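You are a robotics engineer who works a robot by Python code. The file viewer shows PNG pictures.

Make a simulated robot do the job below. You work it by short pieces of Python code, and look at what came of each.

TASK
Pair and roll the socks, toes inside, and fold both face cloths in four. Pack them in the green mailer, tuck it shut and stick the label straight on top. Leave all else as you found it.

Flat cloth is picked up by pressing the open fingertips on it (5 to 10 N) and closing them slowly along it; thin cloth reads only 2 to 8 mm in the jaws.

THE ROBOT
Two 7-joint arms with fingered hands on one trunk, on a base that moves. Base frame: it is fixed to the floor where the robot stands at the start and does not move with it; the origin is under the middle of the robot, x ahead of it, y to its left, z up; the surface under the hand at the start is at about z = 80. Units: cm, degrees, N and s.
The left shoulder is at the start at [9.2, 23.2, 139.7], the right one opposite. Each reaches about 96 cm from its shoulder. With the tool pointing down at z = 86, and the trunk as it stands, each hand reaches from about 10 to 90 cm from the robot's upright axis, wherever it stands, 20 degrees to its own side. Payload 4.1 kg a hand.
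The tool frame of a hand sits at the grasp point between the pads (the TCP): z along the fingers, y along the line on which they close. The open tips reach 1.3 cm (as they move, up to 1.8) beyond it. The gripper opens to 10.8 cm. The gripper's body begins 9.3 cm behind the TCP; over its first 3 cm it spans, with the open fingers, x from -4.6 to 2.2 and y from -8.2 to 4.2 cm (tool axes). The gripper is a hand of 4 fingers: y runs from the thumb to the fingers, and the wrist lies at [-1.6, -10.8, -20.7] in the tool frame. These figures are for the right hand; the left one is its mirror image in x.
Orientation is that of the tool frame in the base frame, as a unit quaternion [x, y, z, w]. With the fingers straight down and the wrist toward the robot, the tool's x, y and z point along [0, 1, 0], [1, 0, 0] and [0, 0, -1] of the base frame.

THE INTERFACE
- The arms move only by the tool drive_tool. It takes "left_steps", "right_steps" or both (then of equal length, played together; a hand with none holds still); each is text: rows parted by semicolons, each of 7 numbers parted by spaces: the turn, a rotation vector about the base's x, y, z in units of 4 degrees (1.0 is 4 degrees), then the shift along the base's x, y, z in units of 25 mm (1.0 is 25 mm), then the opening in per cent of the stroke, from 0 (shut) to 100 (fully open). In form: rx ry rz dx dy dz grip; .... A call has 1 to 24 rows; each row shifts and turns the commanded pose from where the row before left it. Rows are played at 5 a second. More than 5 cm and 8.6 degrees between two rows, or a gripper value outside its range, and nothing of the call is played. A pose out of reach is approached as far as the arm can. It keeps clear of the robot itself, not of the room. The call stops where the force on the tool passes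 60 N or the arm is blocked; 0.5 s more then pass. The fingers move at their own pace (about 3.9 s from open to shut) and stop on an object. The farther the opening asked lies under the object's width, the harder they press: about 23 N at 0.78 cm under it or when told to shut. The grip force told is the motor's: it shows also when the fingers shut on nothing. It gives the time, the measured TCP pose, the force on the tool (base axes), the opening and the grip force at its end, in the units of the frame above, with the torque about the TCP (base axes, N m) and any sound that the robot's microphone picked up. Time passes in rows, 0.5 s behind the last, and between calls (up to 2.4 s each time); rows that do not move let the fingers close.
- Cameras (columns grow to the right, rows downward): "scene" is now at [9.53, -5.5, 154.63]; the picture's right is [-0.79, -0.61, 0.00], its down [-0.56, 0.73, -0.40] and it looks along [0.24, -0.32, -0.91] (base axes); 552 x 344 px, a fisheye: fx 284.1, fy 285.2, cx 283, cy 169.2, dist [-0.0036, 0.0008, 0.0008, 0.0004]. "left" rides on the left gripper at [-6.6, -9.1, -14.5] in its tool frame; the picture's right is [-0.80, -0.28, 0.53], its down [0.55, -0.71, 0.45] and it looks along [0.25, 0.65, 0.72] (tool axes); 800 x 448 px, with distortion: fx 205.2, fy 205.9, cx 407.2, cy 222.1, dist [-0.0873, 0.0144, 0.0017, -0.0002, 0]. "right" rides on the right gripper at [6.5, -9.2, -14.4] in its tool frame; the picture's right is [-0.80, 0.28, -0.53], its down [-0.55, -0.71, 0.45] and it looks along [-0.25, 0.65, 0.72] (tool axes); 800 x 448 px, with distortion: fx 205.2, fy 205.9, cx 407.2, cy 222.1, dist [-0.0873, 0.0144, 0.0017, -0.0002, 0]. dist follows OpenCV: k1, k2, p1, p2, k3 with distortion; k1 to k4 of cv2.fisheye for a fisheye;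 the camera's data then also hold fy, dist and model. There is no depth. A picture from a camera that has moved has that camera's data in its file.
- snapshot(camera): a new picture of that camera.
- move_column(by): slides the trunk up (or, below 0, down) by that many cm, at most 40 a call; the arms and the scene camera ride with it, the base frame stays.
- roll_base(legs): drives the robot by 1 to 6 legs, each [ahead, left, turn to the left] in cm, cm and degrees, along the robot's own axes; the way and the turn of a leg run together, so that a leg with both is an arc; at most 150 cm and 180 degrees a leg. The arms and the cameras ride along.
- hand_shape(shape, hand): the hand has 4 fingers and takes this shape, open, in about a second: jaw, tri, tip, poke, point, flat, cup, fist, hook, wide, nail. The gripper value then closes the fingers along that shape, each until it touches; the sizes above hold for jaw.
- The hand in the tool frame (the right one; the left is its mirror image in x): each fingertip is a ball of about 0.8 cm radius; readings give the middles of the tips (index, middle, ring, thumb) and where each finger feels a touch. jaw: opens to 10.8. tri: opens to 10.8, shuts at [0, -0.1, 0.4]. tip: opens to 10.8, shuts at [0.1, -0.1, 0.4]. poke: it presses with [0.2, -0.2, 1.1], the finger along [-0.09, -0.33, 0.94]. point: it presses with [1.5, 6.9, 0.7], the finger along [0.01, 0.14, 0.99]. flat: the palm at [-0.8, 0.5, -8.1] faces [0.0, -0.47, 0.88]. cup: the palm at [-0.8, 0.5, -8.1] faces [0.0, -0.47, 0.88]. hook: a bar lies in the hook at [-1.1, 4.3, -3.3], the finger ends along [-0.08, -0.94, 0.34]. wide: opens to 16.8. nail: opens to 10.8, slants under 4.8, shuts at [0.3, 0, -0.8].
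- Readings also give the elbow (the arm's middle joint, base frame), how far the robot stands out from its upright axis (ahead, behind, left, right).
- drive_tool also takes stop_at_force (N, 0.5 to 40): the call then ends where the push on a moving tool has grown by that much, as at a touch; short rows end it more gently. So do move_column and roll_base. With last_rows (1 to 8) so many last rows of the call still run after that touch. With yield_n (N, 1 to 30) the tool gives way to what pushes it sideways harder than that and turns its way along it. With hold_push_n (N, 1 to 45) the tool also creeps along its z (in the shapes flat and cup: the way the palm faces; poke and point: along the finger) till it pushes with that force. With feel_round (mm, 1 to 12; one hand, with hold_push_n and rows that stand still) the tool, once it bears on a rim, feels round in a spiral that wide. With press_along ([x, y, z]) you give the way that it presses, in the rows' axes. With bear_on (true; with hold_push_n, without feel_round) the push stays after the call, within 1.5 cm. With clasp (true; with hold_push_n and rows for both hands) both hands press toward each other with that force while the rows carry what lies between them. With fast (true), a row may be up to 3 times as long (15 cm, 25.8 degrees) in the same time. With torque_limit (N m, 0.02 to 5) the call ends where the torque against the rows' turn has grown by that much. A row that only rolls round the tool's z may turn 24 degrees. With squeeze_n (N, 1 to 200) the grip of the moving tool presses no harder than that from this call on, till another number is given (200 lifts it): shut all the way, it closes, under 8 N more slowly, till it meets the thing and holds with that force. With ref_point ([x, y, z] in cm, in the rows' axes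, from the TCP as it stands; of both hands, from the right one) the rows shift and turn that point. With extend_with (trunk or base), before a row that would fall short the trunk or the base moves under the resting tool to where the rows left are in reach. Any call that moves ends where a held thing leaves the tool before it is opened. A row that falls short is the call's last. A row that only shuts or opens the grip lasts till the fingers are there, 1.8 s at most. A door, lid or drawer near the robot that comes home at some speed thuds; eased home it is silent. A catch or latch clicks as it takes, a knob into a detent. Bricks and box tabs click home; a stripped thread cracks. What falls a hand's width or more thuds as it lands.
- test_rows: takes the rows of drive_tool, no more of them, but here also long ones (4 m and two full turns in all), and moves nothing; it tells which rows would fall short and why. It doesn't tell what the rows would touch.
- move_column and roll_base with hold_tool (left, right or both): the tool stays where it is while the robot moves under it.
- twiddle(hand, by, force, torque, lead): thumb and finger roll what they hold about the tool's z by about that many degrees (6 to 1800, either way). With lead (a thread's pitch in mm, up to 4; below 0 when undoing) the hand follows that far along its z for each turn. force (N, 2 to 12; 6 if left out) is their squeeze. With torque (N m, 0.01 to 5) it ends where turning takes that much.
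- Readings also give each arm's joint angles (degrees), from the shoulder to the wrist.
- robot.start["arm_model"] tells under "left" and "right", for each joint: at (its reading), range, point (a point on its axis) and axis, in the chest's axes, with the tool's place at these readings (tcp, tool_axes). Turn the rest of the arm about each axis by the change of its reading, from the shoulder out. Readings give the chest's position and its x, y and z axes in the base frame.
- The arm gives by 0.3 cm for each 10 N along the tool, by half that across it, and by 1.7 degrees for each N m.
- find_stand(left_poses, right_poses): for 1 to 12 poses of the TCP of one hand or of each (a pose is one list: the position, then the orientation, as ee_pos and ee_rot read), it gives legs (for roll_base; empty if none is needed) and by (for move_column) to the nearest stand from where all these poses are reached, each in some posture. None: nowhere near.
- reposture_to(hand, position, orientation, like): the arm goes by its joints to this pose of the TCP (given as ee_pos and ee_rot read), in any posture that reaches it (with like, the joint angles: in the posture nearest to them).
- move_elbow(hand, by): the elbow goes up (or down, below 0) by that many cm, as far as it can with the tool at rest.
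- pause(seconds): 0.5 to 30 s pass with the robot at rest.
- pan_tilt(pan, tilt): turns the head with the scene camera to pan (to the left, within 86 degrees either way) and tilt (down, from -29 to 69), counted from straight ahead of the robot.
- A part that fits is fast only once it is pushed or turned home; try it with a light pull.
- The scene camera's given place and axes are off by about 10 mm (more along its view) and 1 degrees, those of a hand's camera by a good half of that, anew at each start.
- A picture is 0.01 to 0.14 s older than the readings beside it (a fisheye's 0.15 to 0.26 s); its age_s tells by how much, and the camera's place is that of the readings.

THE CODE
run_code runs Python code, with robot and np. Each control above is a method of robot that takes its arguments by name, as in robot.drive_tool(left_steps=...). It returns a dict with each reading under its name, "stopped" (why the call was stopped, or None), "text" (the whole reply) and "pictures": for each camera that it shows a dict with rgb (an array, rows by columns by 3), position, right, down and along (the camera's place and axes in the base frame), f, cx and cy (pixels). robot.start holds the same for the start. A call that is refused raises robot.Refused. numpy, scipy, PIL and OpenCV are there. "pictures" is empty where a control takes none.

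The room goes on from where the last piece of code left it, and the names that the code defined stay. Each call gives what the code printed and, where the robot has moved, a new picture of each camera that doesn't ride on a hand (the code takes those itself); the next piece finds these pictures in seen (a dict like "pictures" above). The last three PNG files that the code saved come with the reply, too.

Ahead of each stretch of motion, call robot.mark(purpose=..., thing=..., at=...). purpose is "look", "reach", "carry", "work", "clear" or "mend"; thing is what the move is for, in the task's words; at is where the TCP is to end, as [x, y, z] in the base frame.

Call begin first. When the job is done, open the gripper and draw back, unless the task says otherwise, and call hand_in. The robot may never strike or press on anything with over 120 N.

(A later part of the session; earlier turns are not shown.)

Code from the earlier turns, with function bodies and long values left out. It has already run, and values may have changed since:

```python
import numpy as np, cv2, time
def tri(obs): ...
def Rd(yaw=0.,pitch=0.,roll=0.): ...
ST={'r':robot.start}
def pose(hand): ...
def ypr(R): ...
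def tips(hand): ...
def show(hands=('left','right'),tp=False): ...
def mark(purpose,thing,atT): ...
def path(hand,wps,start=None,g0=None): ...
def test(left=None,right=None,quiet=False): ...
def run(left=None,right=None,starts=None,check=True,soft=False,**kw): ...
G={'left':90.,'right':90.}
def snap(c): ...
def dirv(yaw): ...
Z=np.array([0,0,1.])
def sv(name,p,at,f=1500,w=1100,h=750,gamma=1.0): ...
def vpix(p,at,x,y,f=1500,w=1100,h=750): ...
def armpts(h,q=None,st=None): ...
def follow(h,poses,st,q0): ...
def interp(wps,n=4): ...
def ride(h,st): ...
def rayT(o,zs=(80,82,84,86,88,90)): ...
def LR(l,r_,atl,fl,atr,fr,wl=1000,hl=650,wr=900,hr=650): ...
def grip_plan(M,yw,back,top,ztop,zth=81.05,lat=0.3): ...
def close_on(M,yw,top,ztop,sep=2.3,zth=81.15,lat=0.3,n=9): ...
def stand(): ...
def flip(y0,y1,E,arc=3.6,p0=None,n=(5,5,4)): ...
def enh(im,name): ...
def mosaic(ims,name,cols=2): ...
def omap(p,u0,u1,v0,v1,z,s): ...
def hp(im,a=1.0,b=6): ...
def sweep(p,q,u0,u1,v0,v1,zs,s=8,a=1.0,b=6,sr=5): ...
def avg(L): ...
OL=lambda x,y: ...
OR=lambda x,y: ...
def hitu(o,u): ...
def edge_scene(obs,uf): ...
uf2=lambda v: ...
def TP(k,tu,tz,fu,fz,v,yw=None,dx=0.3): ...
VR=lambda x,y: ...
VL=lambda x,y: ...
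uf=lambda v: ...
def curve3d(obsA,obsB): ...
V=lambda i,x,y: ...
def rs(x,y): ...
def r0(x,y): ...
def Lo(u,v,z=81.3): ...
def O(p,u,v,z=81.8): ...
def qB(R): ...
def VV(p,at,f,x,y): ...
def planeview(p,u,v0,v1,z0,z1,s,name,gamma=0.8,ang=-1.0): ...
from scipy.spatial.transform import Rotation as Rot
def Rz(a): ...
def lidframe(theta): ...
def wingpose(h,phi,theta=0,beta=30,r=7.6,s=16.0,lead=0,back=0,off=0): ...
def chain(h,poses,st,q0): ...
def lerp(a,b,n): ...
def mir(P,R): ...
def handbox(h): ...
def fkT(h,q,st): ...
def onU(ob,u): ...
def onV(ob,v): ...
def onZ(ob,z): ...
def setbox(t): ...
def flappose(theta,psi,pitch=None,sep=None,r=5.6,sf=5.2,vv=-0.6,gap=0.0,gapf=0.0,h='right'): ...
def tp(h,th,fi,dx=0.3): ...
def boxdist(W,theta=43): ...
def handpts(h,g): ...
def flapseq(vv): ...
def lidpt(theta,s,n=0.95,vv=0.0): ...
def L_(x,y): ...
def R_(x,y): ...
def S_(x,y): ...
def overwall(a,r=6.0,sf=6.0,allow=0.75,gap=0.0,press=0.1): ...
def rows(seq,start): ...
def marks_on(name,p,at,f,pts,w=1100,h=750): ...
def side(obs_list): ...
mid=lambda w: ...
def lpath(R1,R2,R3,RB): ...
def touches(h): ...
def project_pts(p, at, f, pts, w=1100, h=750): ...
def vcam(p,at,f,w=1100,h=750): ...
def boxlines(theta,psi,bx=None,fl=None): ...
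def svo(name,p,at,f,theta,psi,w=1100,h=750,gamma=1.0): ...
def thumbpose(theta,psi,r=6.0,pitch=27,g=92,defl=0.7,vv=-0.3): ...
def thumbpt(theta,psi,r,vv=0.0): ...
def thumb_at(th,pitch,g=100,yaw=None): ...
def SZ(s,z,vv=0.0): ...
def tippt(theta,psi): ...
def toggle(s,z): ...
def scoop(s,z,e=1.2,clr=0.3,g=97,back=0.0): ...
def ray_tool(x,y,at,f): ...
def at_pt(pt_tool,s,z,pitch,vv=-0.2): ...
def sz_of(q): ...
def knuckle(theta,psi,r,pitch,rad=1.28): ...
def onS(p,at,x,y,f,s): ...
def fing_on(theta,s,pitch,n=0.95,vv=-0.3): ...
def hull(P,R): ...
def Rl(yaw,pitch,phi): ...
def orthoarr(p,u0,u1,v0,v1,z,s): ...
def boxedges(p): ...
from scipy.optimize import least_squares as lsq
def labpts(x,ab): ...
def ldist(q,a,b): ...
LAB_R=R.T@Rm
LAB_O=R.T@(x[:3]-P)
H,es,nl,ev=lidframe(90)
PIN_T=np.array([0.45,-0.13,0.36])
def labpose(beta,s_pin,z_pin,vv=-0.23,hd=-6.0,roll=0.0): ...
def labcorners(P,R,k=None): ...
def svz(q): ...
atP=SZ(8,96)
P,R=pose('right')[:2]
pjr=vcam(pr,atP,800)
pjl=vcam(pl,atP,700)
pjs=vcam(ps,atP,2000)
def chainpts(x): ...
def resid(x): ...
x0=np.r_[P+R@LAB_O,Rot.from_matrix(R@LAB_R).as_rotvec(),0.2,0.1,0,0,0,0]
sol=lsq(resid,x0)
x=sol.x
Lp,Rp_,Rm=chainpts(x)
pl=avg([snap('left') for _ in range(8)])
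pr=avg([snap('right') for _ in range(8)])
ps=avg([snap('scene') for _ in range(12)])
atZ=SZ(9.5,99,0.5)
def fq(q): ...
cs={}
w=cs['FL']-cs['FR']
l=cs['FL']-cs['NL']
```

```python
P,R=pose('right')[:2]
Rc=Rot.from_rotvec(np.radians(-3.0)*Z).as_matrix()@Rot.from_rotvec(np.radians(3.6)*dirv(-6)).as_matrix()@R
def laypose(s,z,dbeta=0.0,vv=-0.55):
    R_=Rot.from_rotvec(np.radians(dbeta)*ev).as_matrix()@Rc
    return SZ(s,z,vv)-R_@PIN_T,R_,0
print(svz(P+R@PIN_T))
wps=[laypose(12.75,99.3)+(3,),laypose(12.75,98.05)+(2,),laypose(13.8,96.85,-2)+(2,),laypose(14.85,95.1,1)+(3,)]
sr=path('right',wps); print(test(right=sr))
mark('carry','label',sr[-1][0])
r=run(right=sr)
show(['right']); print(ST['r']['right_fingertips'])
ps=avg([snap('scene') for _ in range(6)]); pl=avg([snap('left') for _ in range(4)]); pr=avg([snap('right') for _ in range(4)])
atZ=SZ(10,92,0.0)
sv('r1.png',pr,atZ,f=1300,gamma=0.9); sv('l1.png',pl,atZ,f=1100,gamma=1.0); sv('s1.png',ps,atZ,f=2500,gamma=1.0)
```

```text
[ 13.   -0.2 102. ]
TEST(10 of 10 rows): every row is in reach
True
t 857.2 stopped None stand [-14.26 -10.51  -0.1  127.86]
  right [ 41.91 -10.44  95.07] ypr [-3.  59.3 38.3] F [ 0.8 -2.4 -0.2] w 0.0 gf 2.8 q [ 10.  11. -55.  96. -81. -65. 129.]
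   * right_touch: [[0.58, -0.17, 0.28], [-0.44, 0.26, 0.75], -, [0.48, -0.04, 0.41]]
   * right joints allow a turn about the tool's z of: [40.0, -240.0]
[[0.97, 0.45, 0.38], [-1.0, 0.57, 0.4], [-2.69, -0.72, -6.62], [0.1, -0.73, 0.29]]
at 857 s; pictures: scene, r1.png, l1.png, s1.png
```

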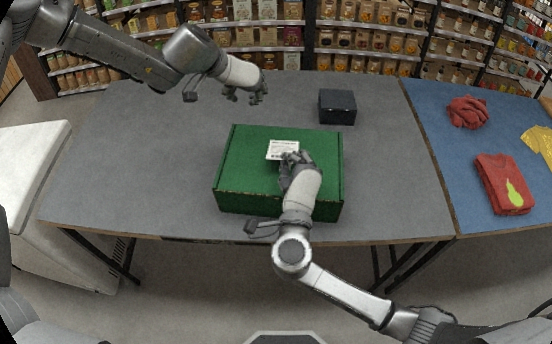

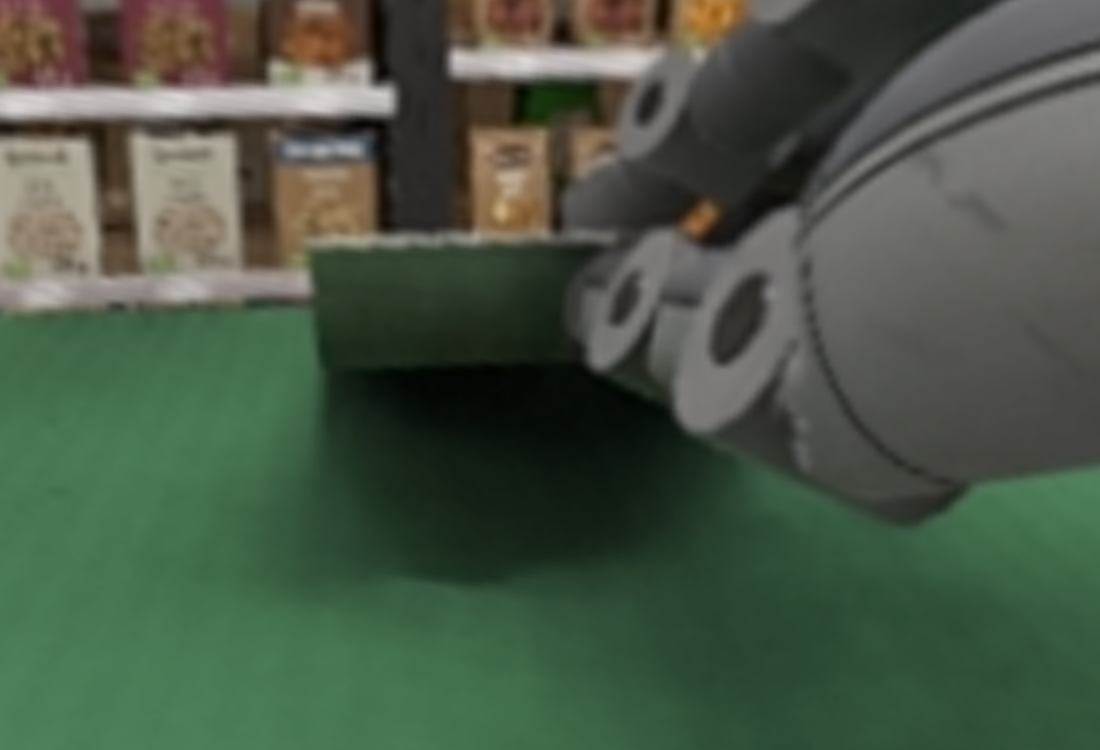

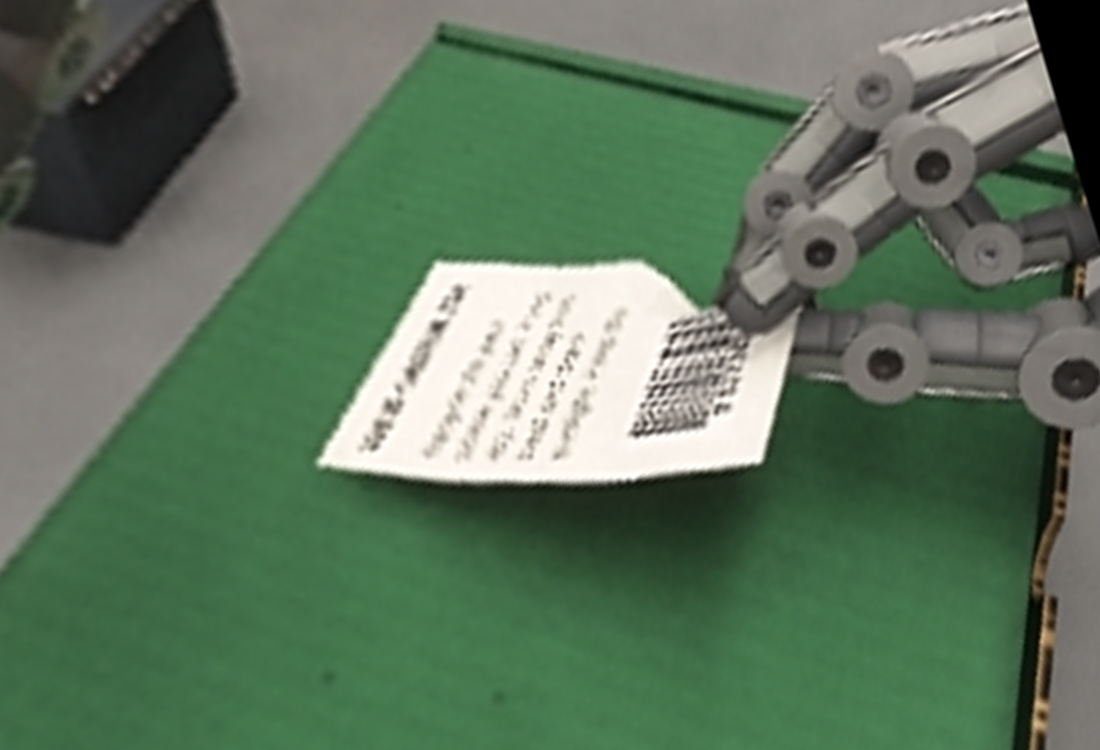

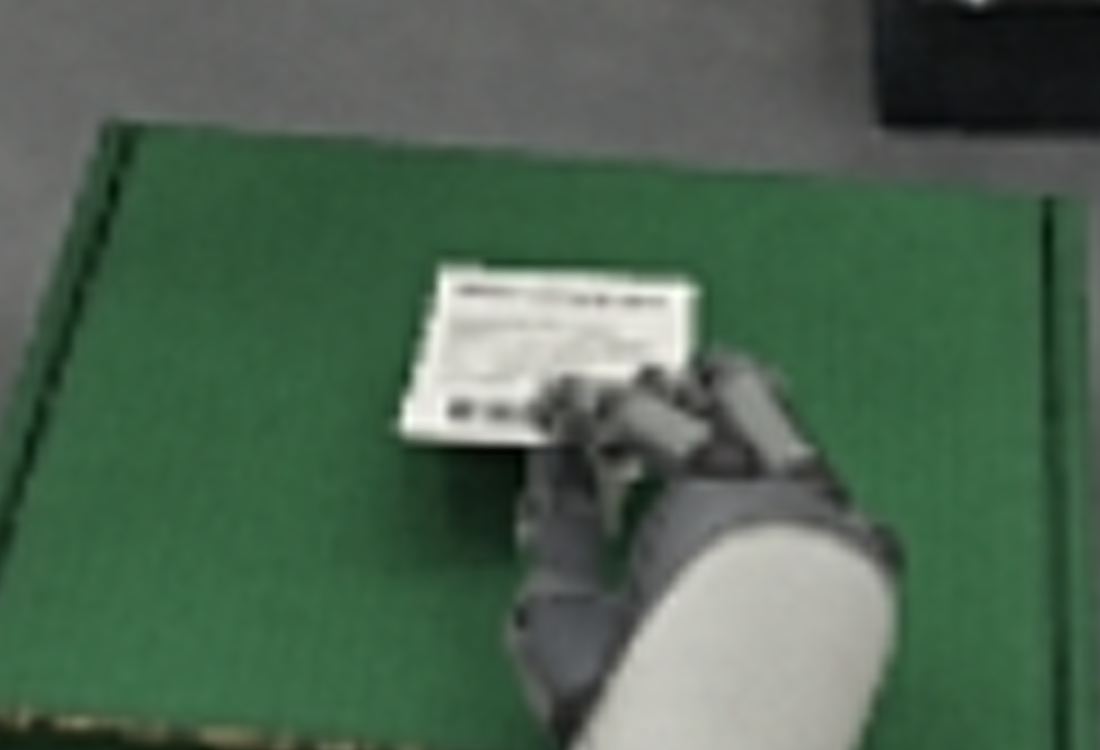

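```python
def hdg(a,b): w=fq(a)-fq(b); return round(np.degrees(np.arctan2(w[0],w[1])),2)
a,b=[onZ(vpix(pl,atZ,x,y,1100),91.0) for x,y in [(317,463),(436,262)]]; print('left cam',fq(a).round(2),fq(b).round(2),hdg(a,b))
a,b=[onZ(vpix(pl,atZ,x,y,1100),91.05) for x,y in [(0,575),(440,25)]]; print(' box edge',fq(a).round(2),fq(b).round(2),hdg(a,b))
a,b=[onZ(vpix(ps,atZ,x,y,2500),91.0) for x,y in [(441,263),(697,284)]]; print('scene',fq(a).round(2),fq(b).round(2),hdg(a,b))
a,b=[onZ(vpix(ps,atZ,x,y,2500),91.05) for x,y in [(140,122),(1045,198)]]; print(' box edge',fq(a).round(2),fq(b).round(2),hdg(a,b))
print('NL',fq(tri([vpix(pl,atZ,762,463,1100),vpix(ps,atZ,398,436,2500),vpix(pr,atZ,310,246,1300)])[0]).round(2))
o=vpix(ps,atZ,612,532,2500); print('drooping corner on ray',[fq(onZ(o,z)).round(1).tolist() for z in (94,93,92,91)])
sv('s1.png',ps,SZ(14,93,-2),f=6000,gamma=0.8); sv('r1.png',pr,SZ(14,93,-2),f=1500,gamma=0.55)
```

```text
left cam [ 5.33  3.88 91.  ] [ 5.09 -3.71 91.  ] 1.84
 box edge [ 0.15  9.23 91.05] [  0.06 -15.15  91.05] 0.22
scene [ 4.93  3.92 91.  ] [ 4.96 -3.93 91.  ] -0.18
 box edge [-0.22 14.43 91.05] [  0.09 -14.5   91.05] -0.63
NL [15.73  3.59 95.55]
drooping corner on ray [[17.1, -2.4, 94.0], [16.3, -2.4, 93.0], [15.5, -2.3, 92.0], [14.7, -2.3, 91.0]]
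at 857 s; pictures: s1.png, r1.png
```

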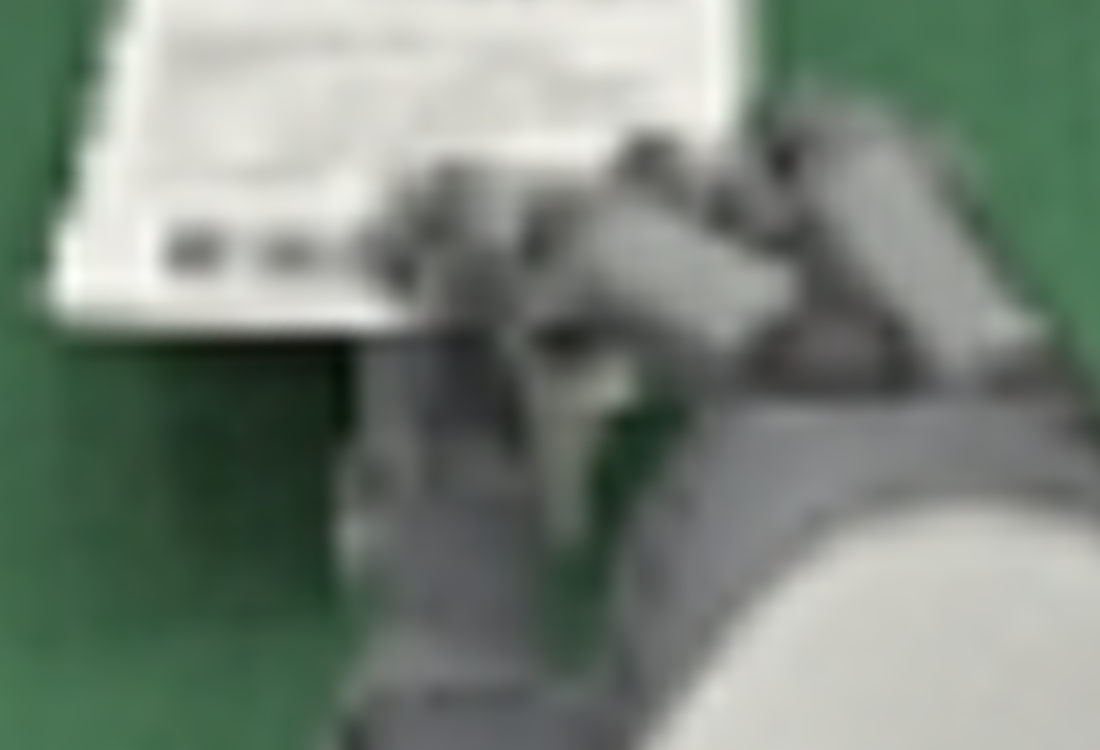

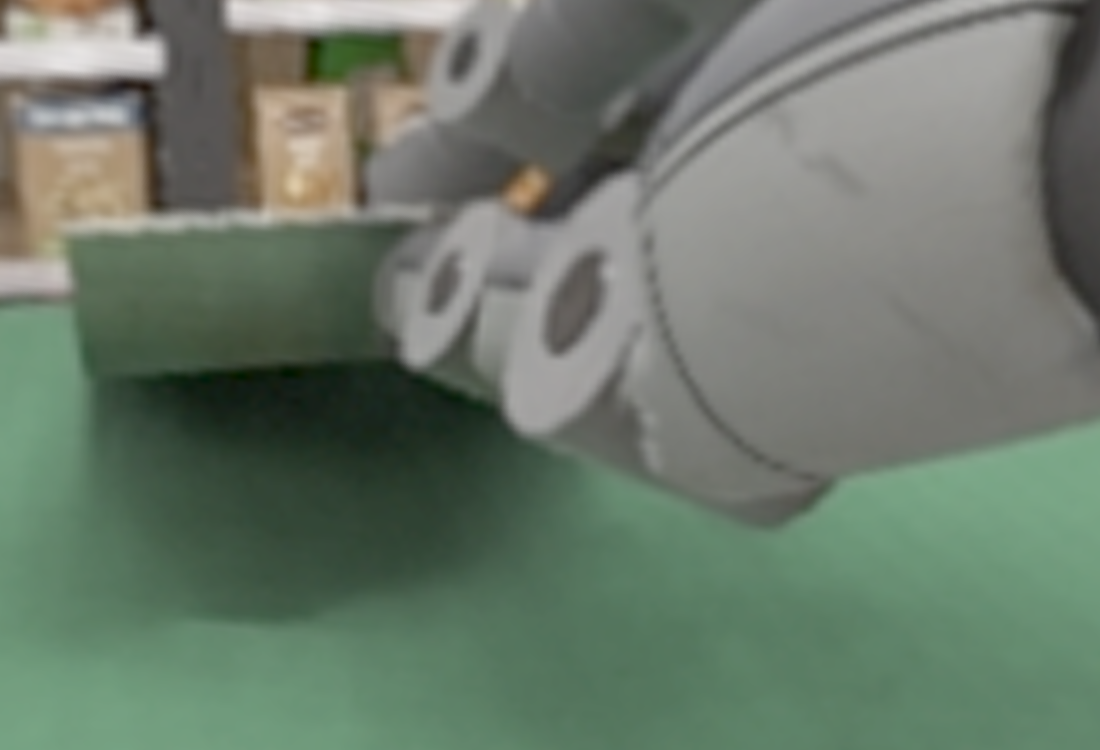

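```python
def lpress(s,z,half=2.7,roll=12,vv=0.05):
    g=(half-0.72)/0.054
    idx=np.array([-0.85,half,0.4]); th=np.array([0.25,-half,0.3])
    # turn the hand so that thumb and index tips are level and square to the mailer
    best=None
    for yaw in np.arange(-100,-70,0.5):
        for pt in np.arange(-8,10,0.5):
            R=Rd(yaw,pt,roll); d=R@(idx-th); c=abs(d@es)+2*abs(d[2])
            if best is None or c<best[0]: best=(c,R)
    R=best[1]; return SZ(s,z,vv)-R@((idx+th)/2),R,g
Pa,Ra_,ga=lpress(6.3,91.7); print(Pa.round(2),np.round(ypr(Ra_),1),ga,'cam',svz(Pa+Ra_@np.array([-6.6,-9.1,-14.5])))
pL,RL=pose('left')[:2]; P,R=pose('right')[:2]
sl=path('left',[(Pa+np.array([1.0,3.0,6.0]),Rot.from_matrix([RL,Ra_]).mean(weights=[.3,.7]).as_matrix(),ga,4),(Pa+Z*1.3,Ra_,ga,3)])
Rr=Rot.from_rotvec(np.radians(-1.0)*Z).as_matrix()@R
sr=path('right',[(P+ev*0.2,Rr,0,3)])
print(test(left=sl+path('left',[(Pa-Z*0.4,Ra_,ga,2)],start=(Pa+Z*1.3,Ra_),g0=ga),right=sr))
mark('reach','label (anchor its far end)',Pa)
r=run(left=sl,right=sr)
print([fq(t).round(2) for t in tips('left')])
mark('work','label (anchor its far end)',Pa)
r=run(left=path('left',[(Pa-Z*0.45,Ra_,ga,5)]),stop_at_force=6)
show(); print([fq(t).round(2) for t in tips('left')])
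ps=avg([snap('scene') for _ in range(4)]); pl=avg([snap('left') for _ in range(3)]); pr=avg([snap('right') for _ in range(3)])
sv('l1.png',pl,SZ(9,92),f=600,gamma=1.0); sv('s1.png',ps,SZ(10,92),f=2200,gamma=1.0)
```

```text
[ 50.96 -10.15  92.1 ] [-84.    3.5  12. ] 36.66666666666667 cam [ 17.3   7.9 104.3]
TEST(9 of 9 rows): every row is in reach
True
[array([ 6.44, -2.81, 92.99]), array([ 4.54, -2.56, 93.38]), array([ 2.98, -2.17, 94.09]), array([ 6.48,  2.79, 92.93])]
STOPPED stopped in row 5 (left hand): the force on the tool changed by as much as was asked; the commanded pose now lies on the row's line, as far along as the tool got
t 860.7 stopped stopped in row 5 (left hand): the force on the tool changed by as much as was asked; the commanded pose now lies on the row's line, as far along as the tool got stand [-14.26 -10.53  -0.1  127.85]
  left [ 50.88 -10.19  92.48] ypr [-84.    3.7  12.1] F [-1.2  1.1  0.1] w 3.98 gf 0.0 q [  91.   39. -123.   92.   16.    4.   60.]
  right [ 41.92 -10.27  95.09] ypr [-3.7 59.2 38.3] F [-0.5 -2.  -0.2] w 0.0 gf 3.0 q [ 10.  10. -55.  96. -81. -66. 128.]
   * left_touch: [-, -, -, [-0.25, -3.29, 1.28]]
   * right_touch: [[0.61, -0.22, 0.33], [-0.5, 0.17, 0.91], -, [0.52, -0.19, 0.37]]
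   * left joints allow a turn about the tool's z of: [190.0, -170.0]
   * stopped in row 5 (left hand): the force on the tool changed by as much as was asked; the commanded pose now lies on the row's line, as far along as the tool got
[array([ 6.48, -2.8 , 92.11]), array([ 4.57, -2.55, 92.52]), array([ 3.03, -2.15, 93.25]), array([ 6.51,  2.81, 92.  ])]
at 861 s; pictures: scene, l1.png, s1.png
```

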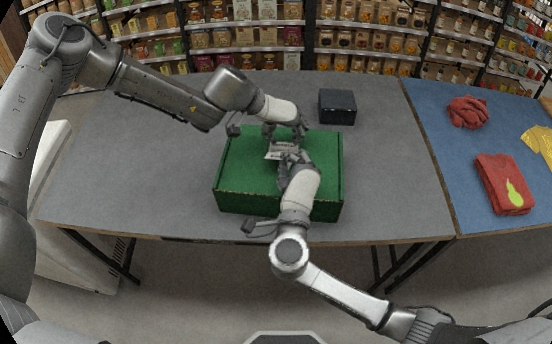

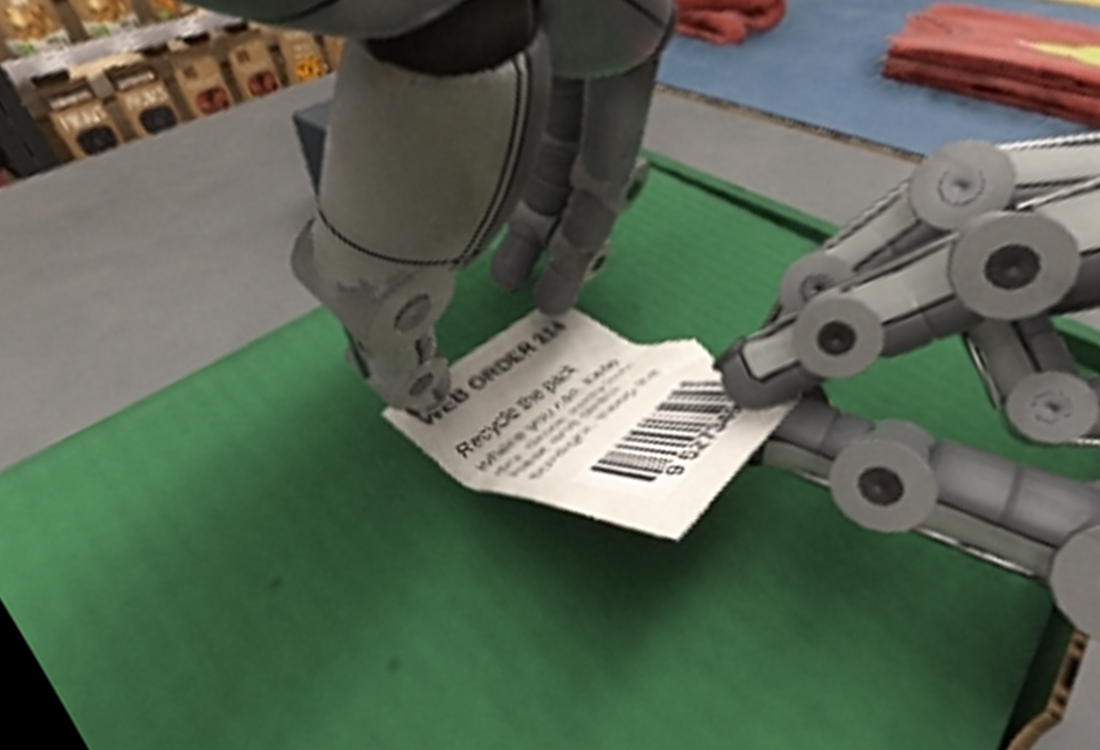

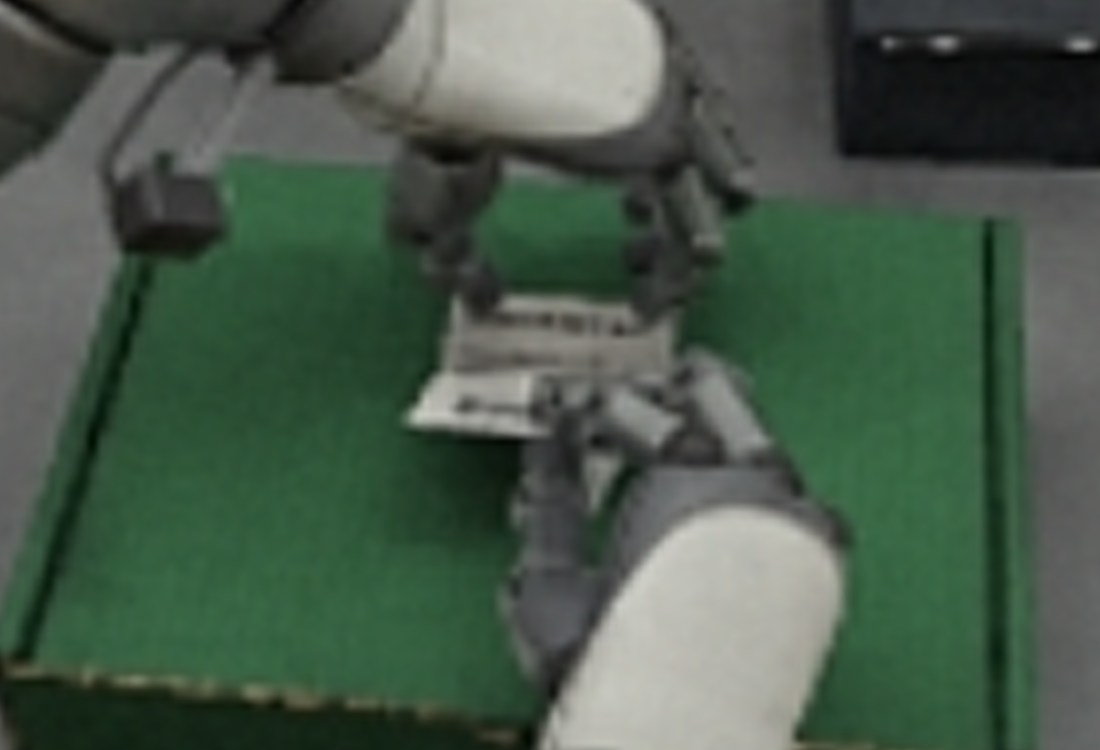

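```python
P,R=pose('right')[:2]
sr=path('right',[(P+es*0.2,R,14,3),(P+es*1.2+Z*0.2,R,24,2),(P+es*4.5+Z*1.0,R,28,3)])
print(test(right=sr))
mark('clear','label',sr[-1][0])
r=run(right=sr,squeeze_n=9)
show()
ps=avg([snap('scene') for _ in range(4)]); pl=avg([snap('left') for _ in range(3)]); pr=avg([snap('right') for _ in range(3)])
sv('r1.png',pr,SZ(12,92),f=1300,gamma=0.8); sv('l1.png',pl,SZ(11,92),f=600,gamma=1.0); sv('s1.png',ps,SZ(10,92),f=2200,gamma=1.0)
```

```text
TEST(8 of 8 rows): every row is in reach
True
t 863.8 stopped None stand [-14.29 -10.52  -0.1  127.86]
  left [ 50.91 -10.14  92.47] ypr [-84.    3.7  12.1] F [-1.2  0.9 -0.5] w 3.98 gf 0.1 q [  91.   39. -123.   91.   16.    5.   60.]
  right [37.5  -9.8  96.08] ypr [-3.7 59.2 38.3] F [ 0.9 -0.4 -1.1] w 3.02 gf 0.0 q [  5.  10. -58. 101. -84. -68. 125.]
   * right_touch: [-, -, -, [0.24, -1.83, 0.32]]
   * right joints allow a turn about the tool's z of: [40.0, -230.0]
at 864 s; pictures: scene, r1.png, l1.png, s1.png
```

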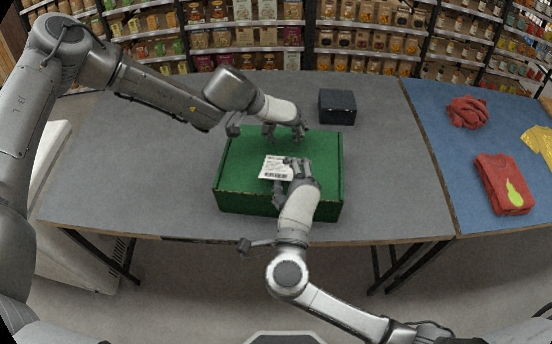

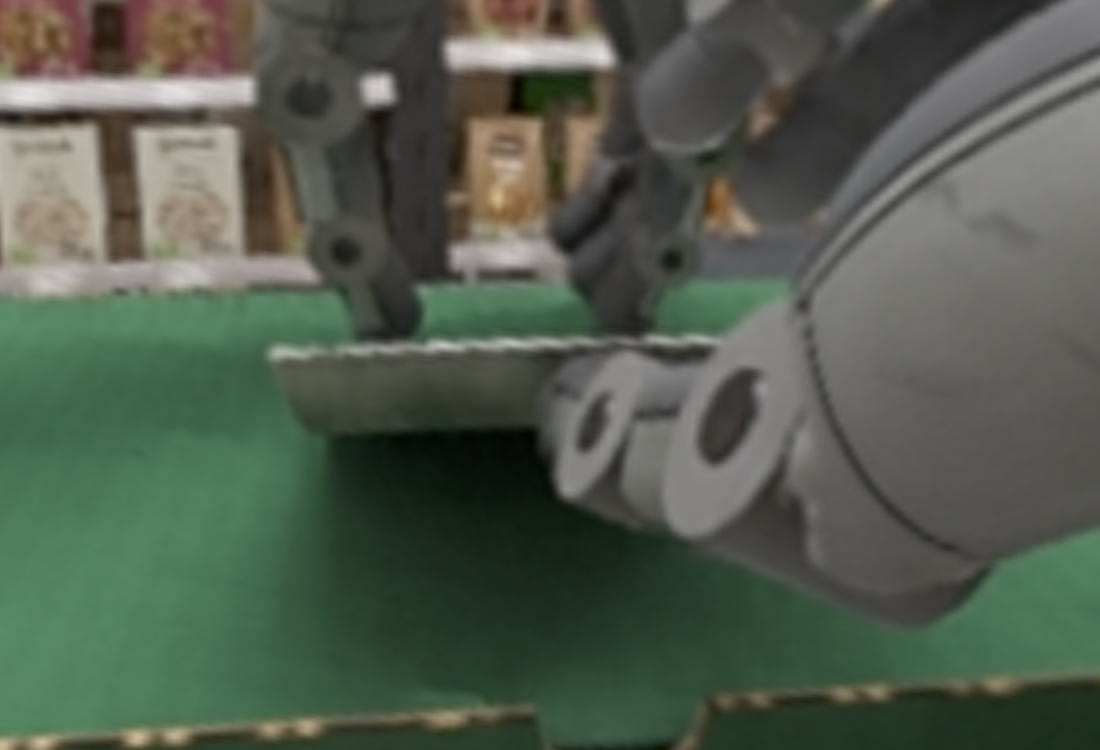

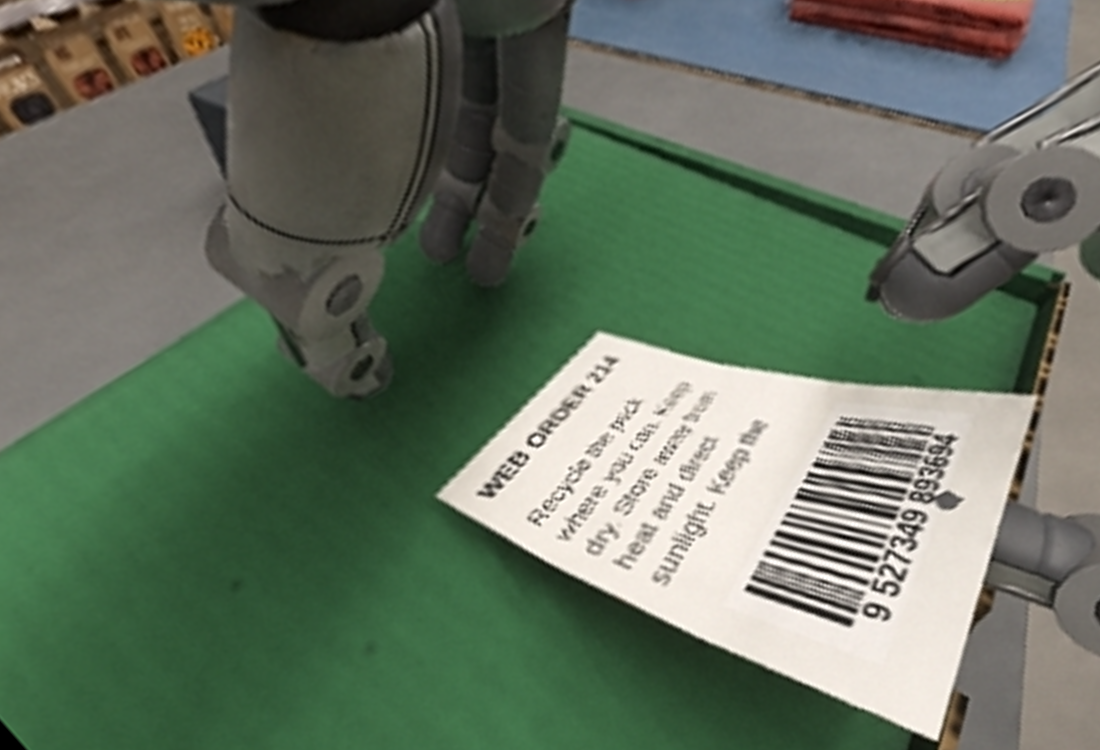

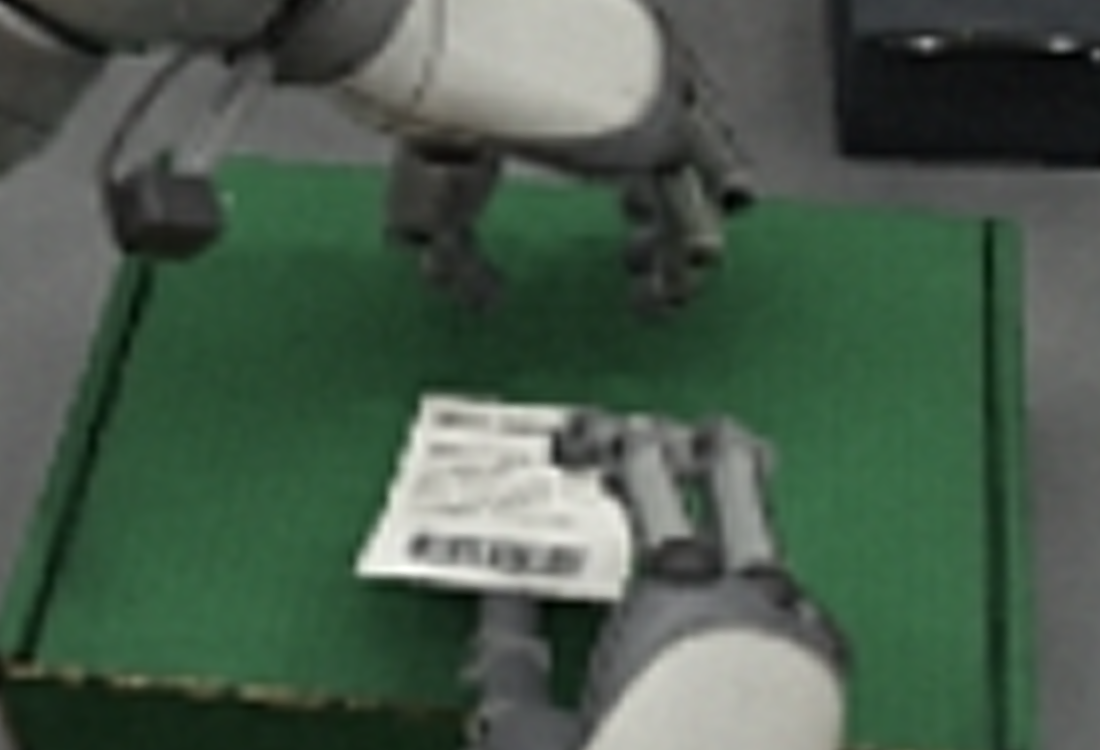

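```python
a1=SZ(12,92); a2=SZ(11,92); a3=SZ(10,92)
for nm,obs in [('FL',[vpix(pl,a2,436,497,600),vpix(ps,a3,422,395,2200)]),('NL',[vpix(pl,a2,937,740,600),vpix(ps,a3,357,573,2200),vpix(pr,a1,270,352,1300)]),('NR',[vpix(pl,a2,1037,396,600),vpix(ps,a3,624,600,2200)])]:
    t=tri(obs); print(nm,fq(t[0]).round(2),t[1])
print('FL,FR on lid',[fq(onZ(vpix(pl,a2,x,y,600),90.8)).round(2) for x,y in [(436,497),(598,331)]])
print('thumb',fq(tips('right')[3]).round(2),'touch',fq(touches('right')[3]).round(2))
print('left tips',[fq(t).round(2) for t in tips('left')])
sv('l1.png',pl,SZ(19,91,-14),f=1800,gamma=0.7); sv('r1.png',pr,SZ(21,90.5,6),f=600,gamma=0.7); sv('l2.png',pl,SZ(16,91,13),f=500,gamma=0.7)
```

```text
FL [10.41  4.27 90.84] [0.07, 0.07]
NL [20.85  4.5  95.15] [0.03, 0.16, 0.17]
NR [21.   -3.3  95.07] [0.04, 0.04]
FL,FR on lid [array([10.46,  4.31, 90.8 ]), array([10.53, -3.32, 90.8 ])]
thumb [20.56  0.37 94.07] touch [20.22  0.29 94.87]
left tips [array([ 6.45, -2.75, 92.1 ]), array([ 4.54, -2.5 , 92.51]), array([ 3.  , -2.1 , 93.24]), array([ 6.48,  2.86, 91.99])]
at 864 s; pictures: l1.png, r1.png, l2.png
```

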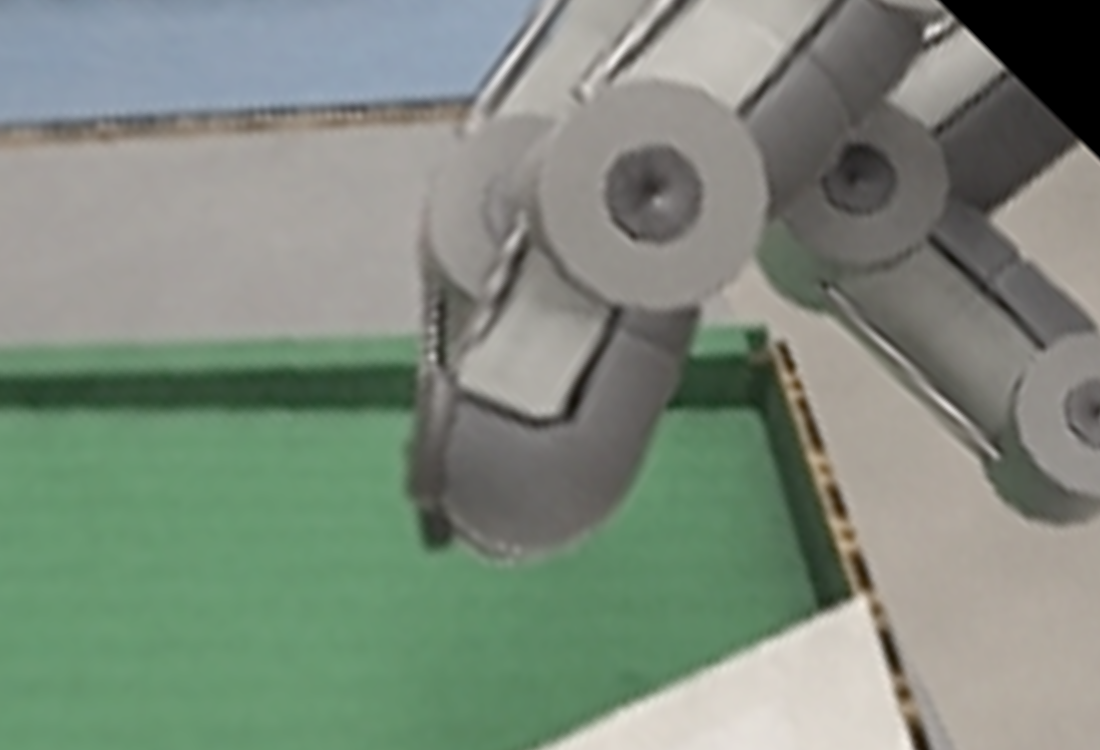

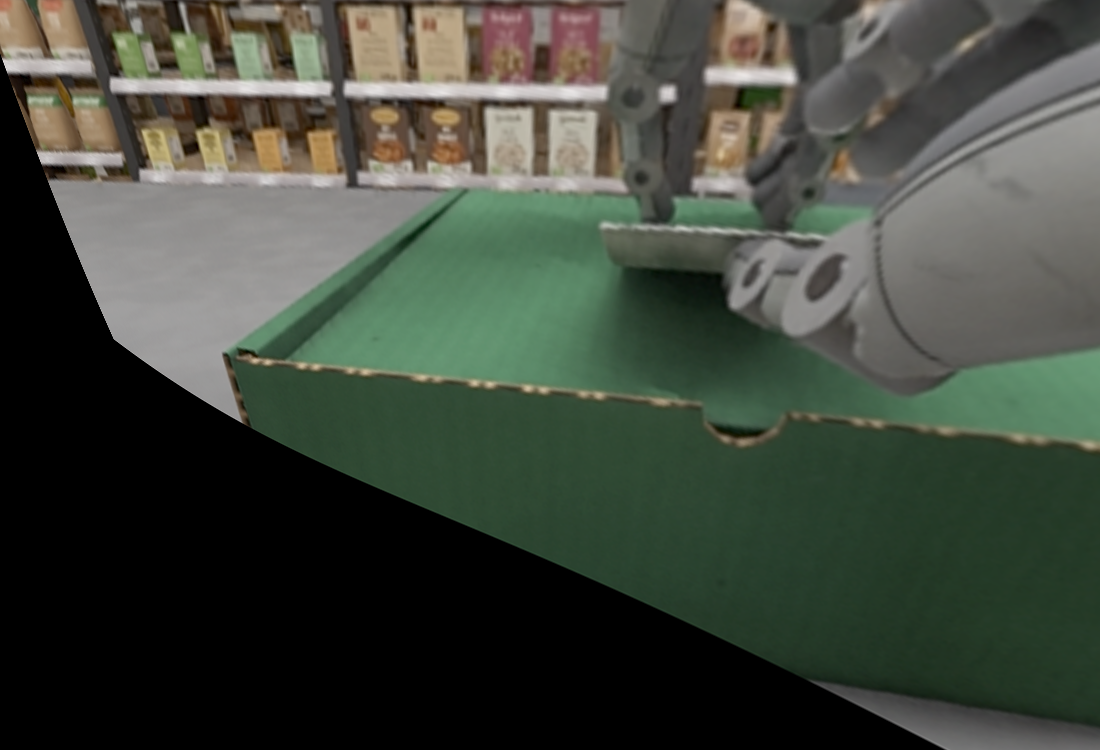

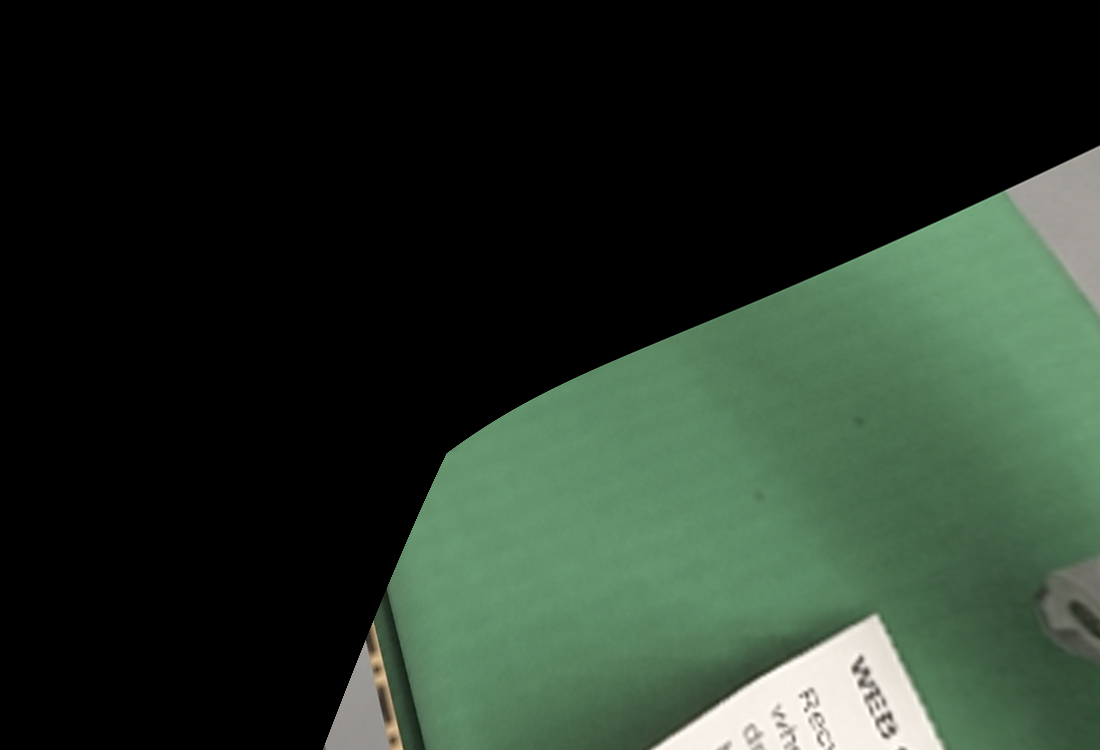

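```python
P,R=pose('right')[:2]; pL,RL=pose('left')[:2]
sl=path('left',[(pL+Z*2.2+es*0.8,RL,G['left'],2)])
sr=path('right',[(P-es*2.5-ev*0.2,R,G['right'],5)])
mark('mend','label',sr[-1][0])
r=run(left=sl,right=sr)
show()
ps=avg([snap('scene') for _ in range(4)]); pl=avg([snap('left') for _ in range(3)]); pr=avg([snap('right') for _ in range(3)])
sv('r1.png',pr,a1,f=1300,gamma=0.8); sv('l1.png',pl,a2,f=600,gamma=1.0); sv('s1.png',ps,a3,f=2200,gamma=1.0)
```

```text
t 865.3 stopped None stand [-14.26 -10.53  -0.1  127.86]
  left [ 50.13 -10.04  94.67] ypr [-84.    3.7  12.1] F [-1.7  0.7 -0.8] w 3.98 gf 0.0 q [  94.   40. -124.   95.   16.    4.   62.]
  right [ 39.96 -10.22  96.05] ypr [-3.7 59.2 38.3] F [-1.3 -1.3  0.1] w 2.88 gf 0.1 q [  7.  10. -56.  99. -82. -66. 126.]
   * right_touch: [-, -, -, [0.2, -1.68, 0.3]]
   * left joints allow a turn about the tool's z of: [180.0, -170.0]
   * right joints allow a turn about the tool's z of: [40.0, -230.0]
at 865 s; pictures: scene, r1.png, l1.png, s1.png
```

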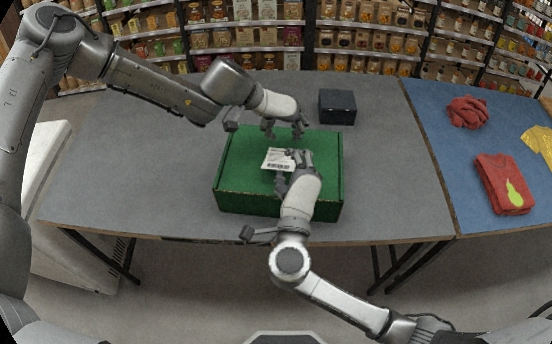

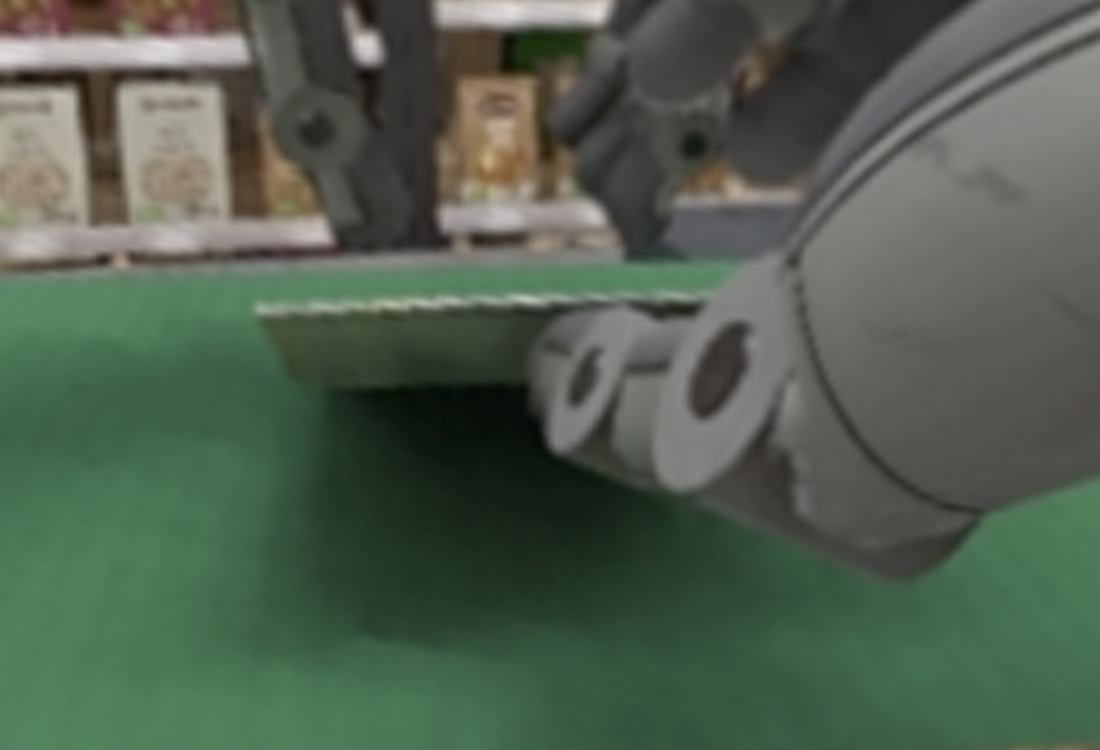

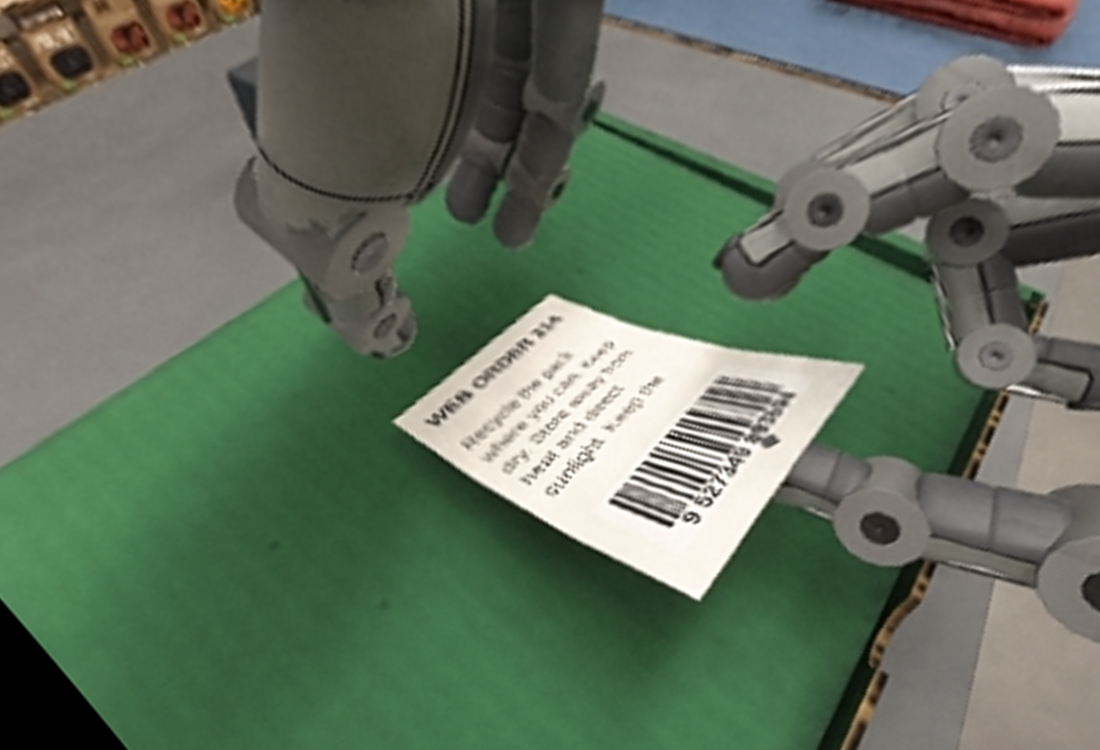

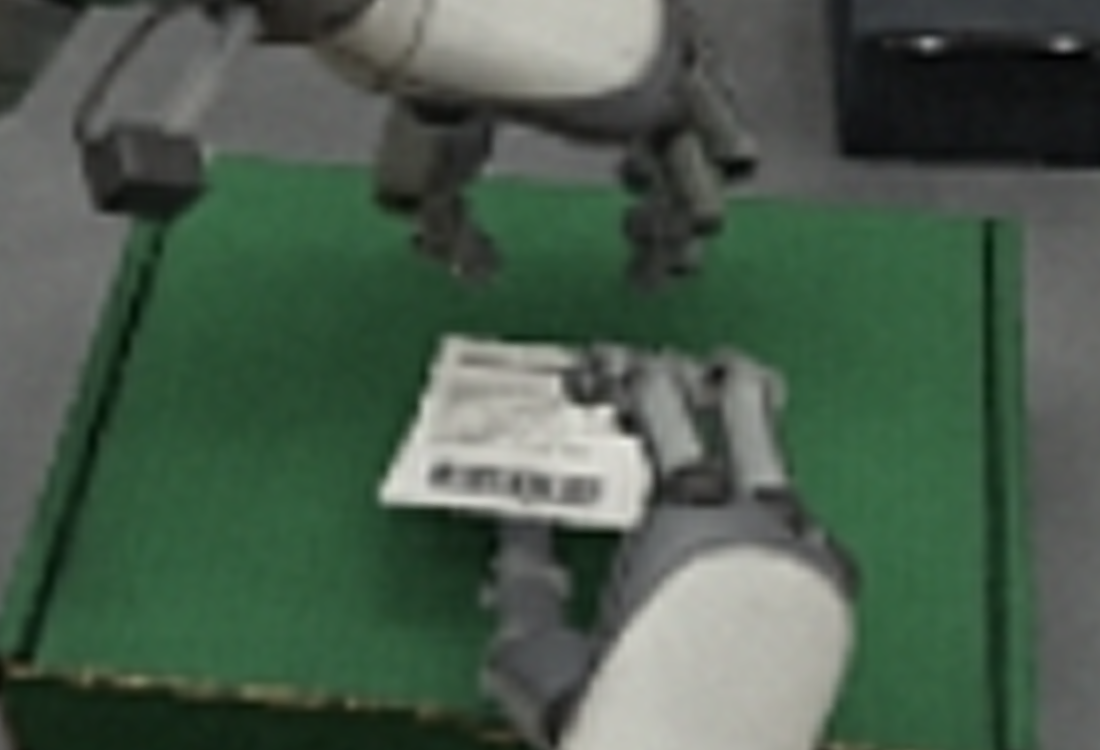

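```python
def lab_report(FLp,FRp,NLp,NRp,zf=90.85,zn=95.0):
    c=[fq(onZ(vpix(pl,a2,x,y,600),z)) for (x,y),z in zip([FLp,FRp,NLp,NRp],[zf,zf,zn,zn])]
    print(np.round(c,2).tolist())
    print('far',np.degrees(np.arctan2(*(c[0]-c[1])[:2])).round(1),'near',np.degrees(np.arctan2(*(c[2]-c[3])[:2])).round(1),'axis',np.degrees(np.arctan2(((c[0]+c[1])-(c[2]+c[3]))[1],-((c[0]+c[1])-(c[2]+c[3]))[0])).round(1))
lab_report((392,420),(552,294),(701,600),(864,364))
P,R=pose('right')[:2]
th=tips('right')[3]; R2=Rot.from_rotvec(np.radians(6)*ev).as_matrix()@R
P2=(th-es*2.3-Z*0.7)-R2@(R.T@(th-P))
print('joint low point',(P+R@np.array([-1.7,-4.7,-4.6]))[2]-1.15,(P2+R2@np.array([-1.7,-4.7,-4.6]))[2]-1.15,fq(P2+R2@np.array([-1.7,-4.7,-4.6])).round(1))
sr=path('right',[(P2,R2,G['right'],5)])
mark('mend','label',sr[-1][0])
r=run(right=sr)
show(['right'])
ps=avg([snap('scene') for _ in range(4)]); pl=avg([snap('left') for _ in range(3)]); pr=avg([snap('right') for _ in range(3)])
sv('r1.png',pr,a1,f=1300,gamma=0.8); sv('l1.png',pl,a2,f=600,gamma=1.0); sv('s1.png',ps,a3,f=2200,gamma=1.0)
```

```text
[[7.67, 3.91, 90.85], [8.05, -3.74, 90.85], [18.23, 4.24, 95.0], [18.43, -3.51, 95.0]]
far -2.8 near -1.5 axis -1.6
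joint low point 92.52375329645767 92.39828656261209 [21.1 -1.6 93.5]
t 866.9 stopped None stand [-14.25 -10.53  -0.1  127.84]
  right [ 42.4  -10.54  95.2 ] ypr [-8.3 51.8 38.3] F [-0.6 -0.1 -0.2] w 3.14 gf 0.1 q [  9.   9. -54.  99. -74. -65. 120.]
   * right_touch: [-, -, -, [0.27, -1.77, 0.29]]
   * right joints allow a turn about the tool's z of: [30.0, -240.0]
at 867 s; pictures: scene, r1.png, l1.png, s1.png
```

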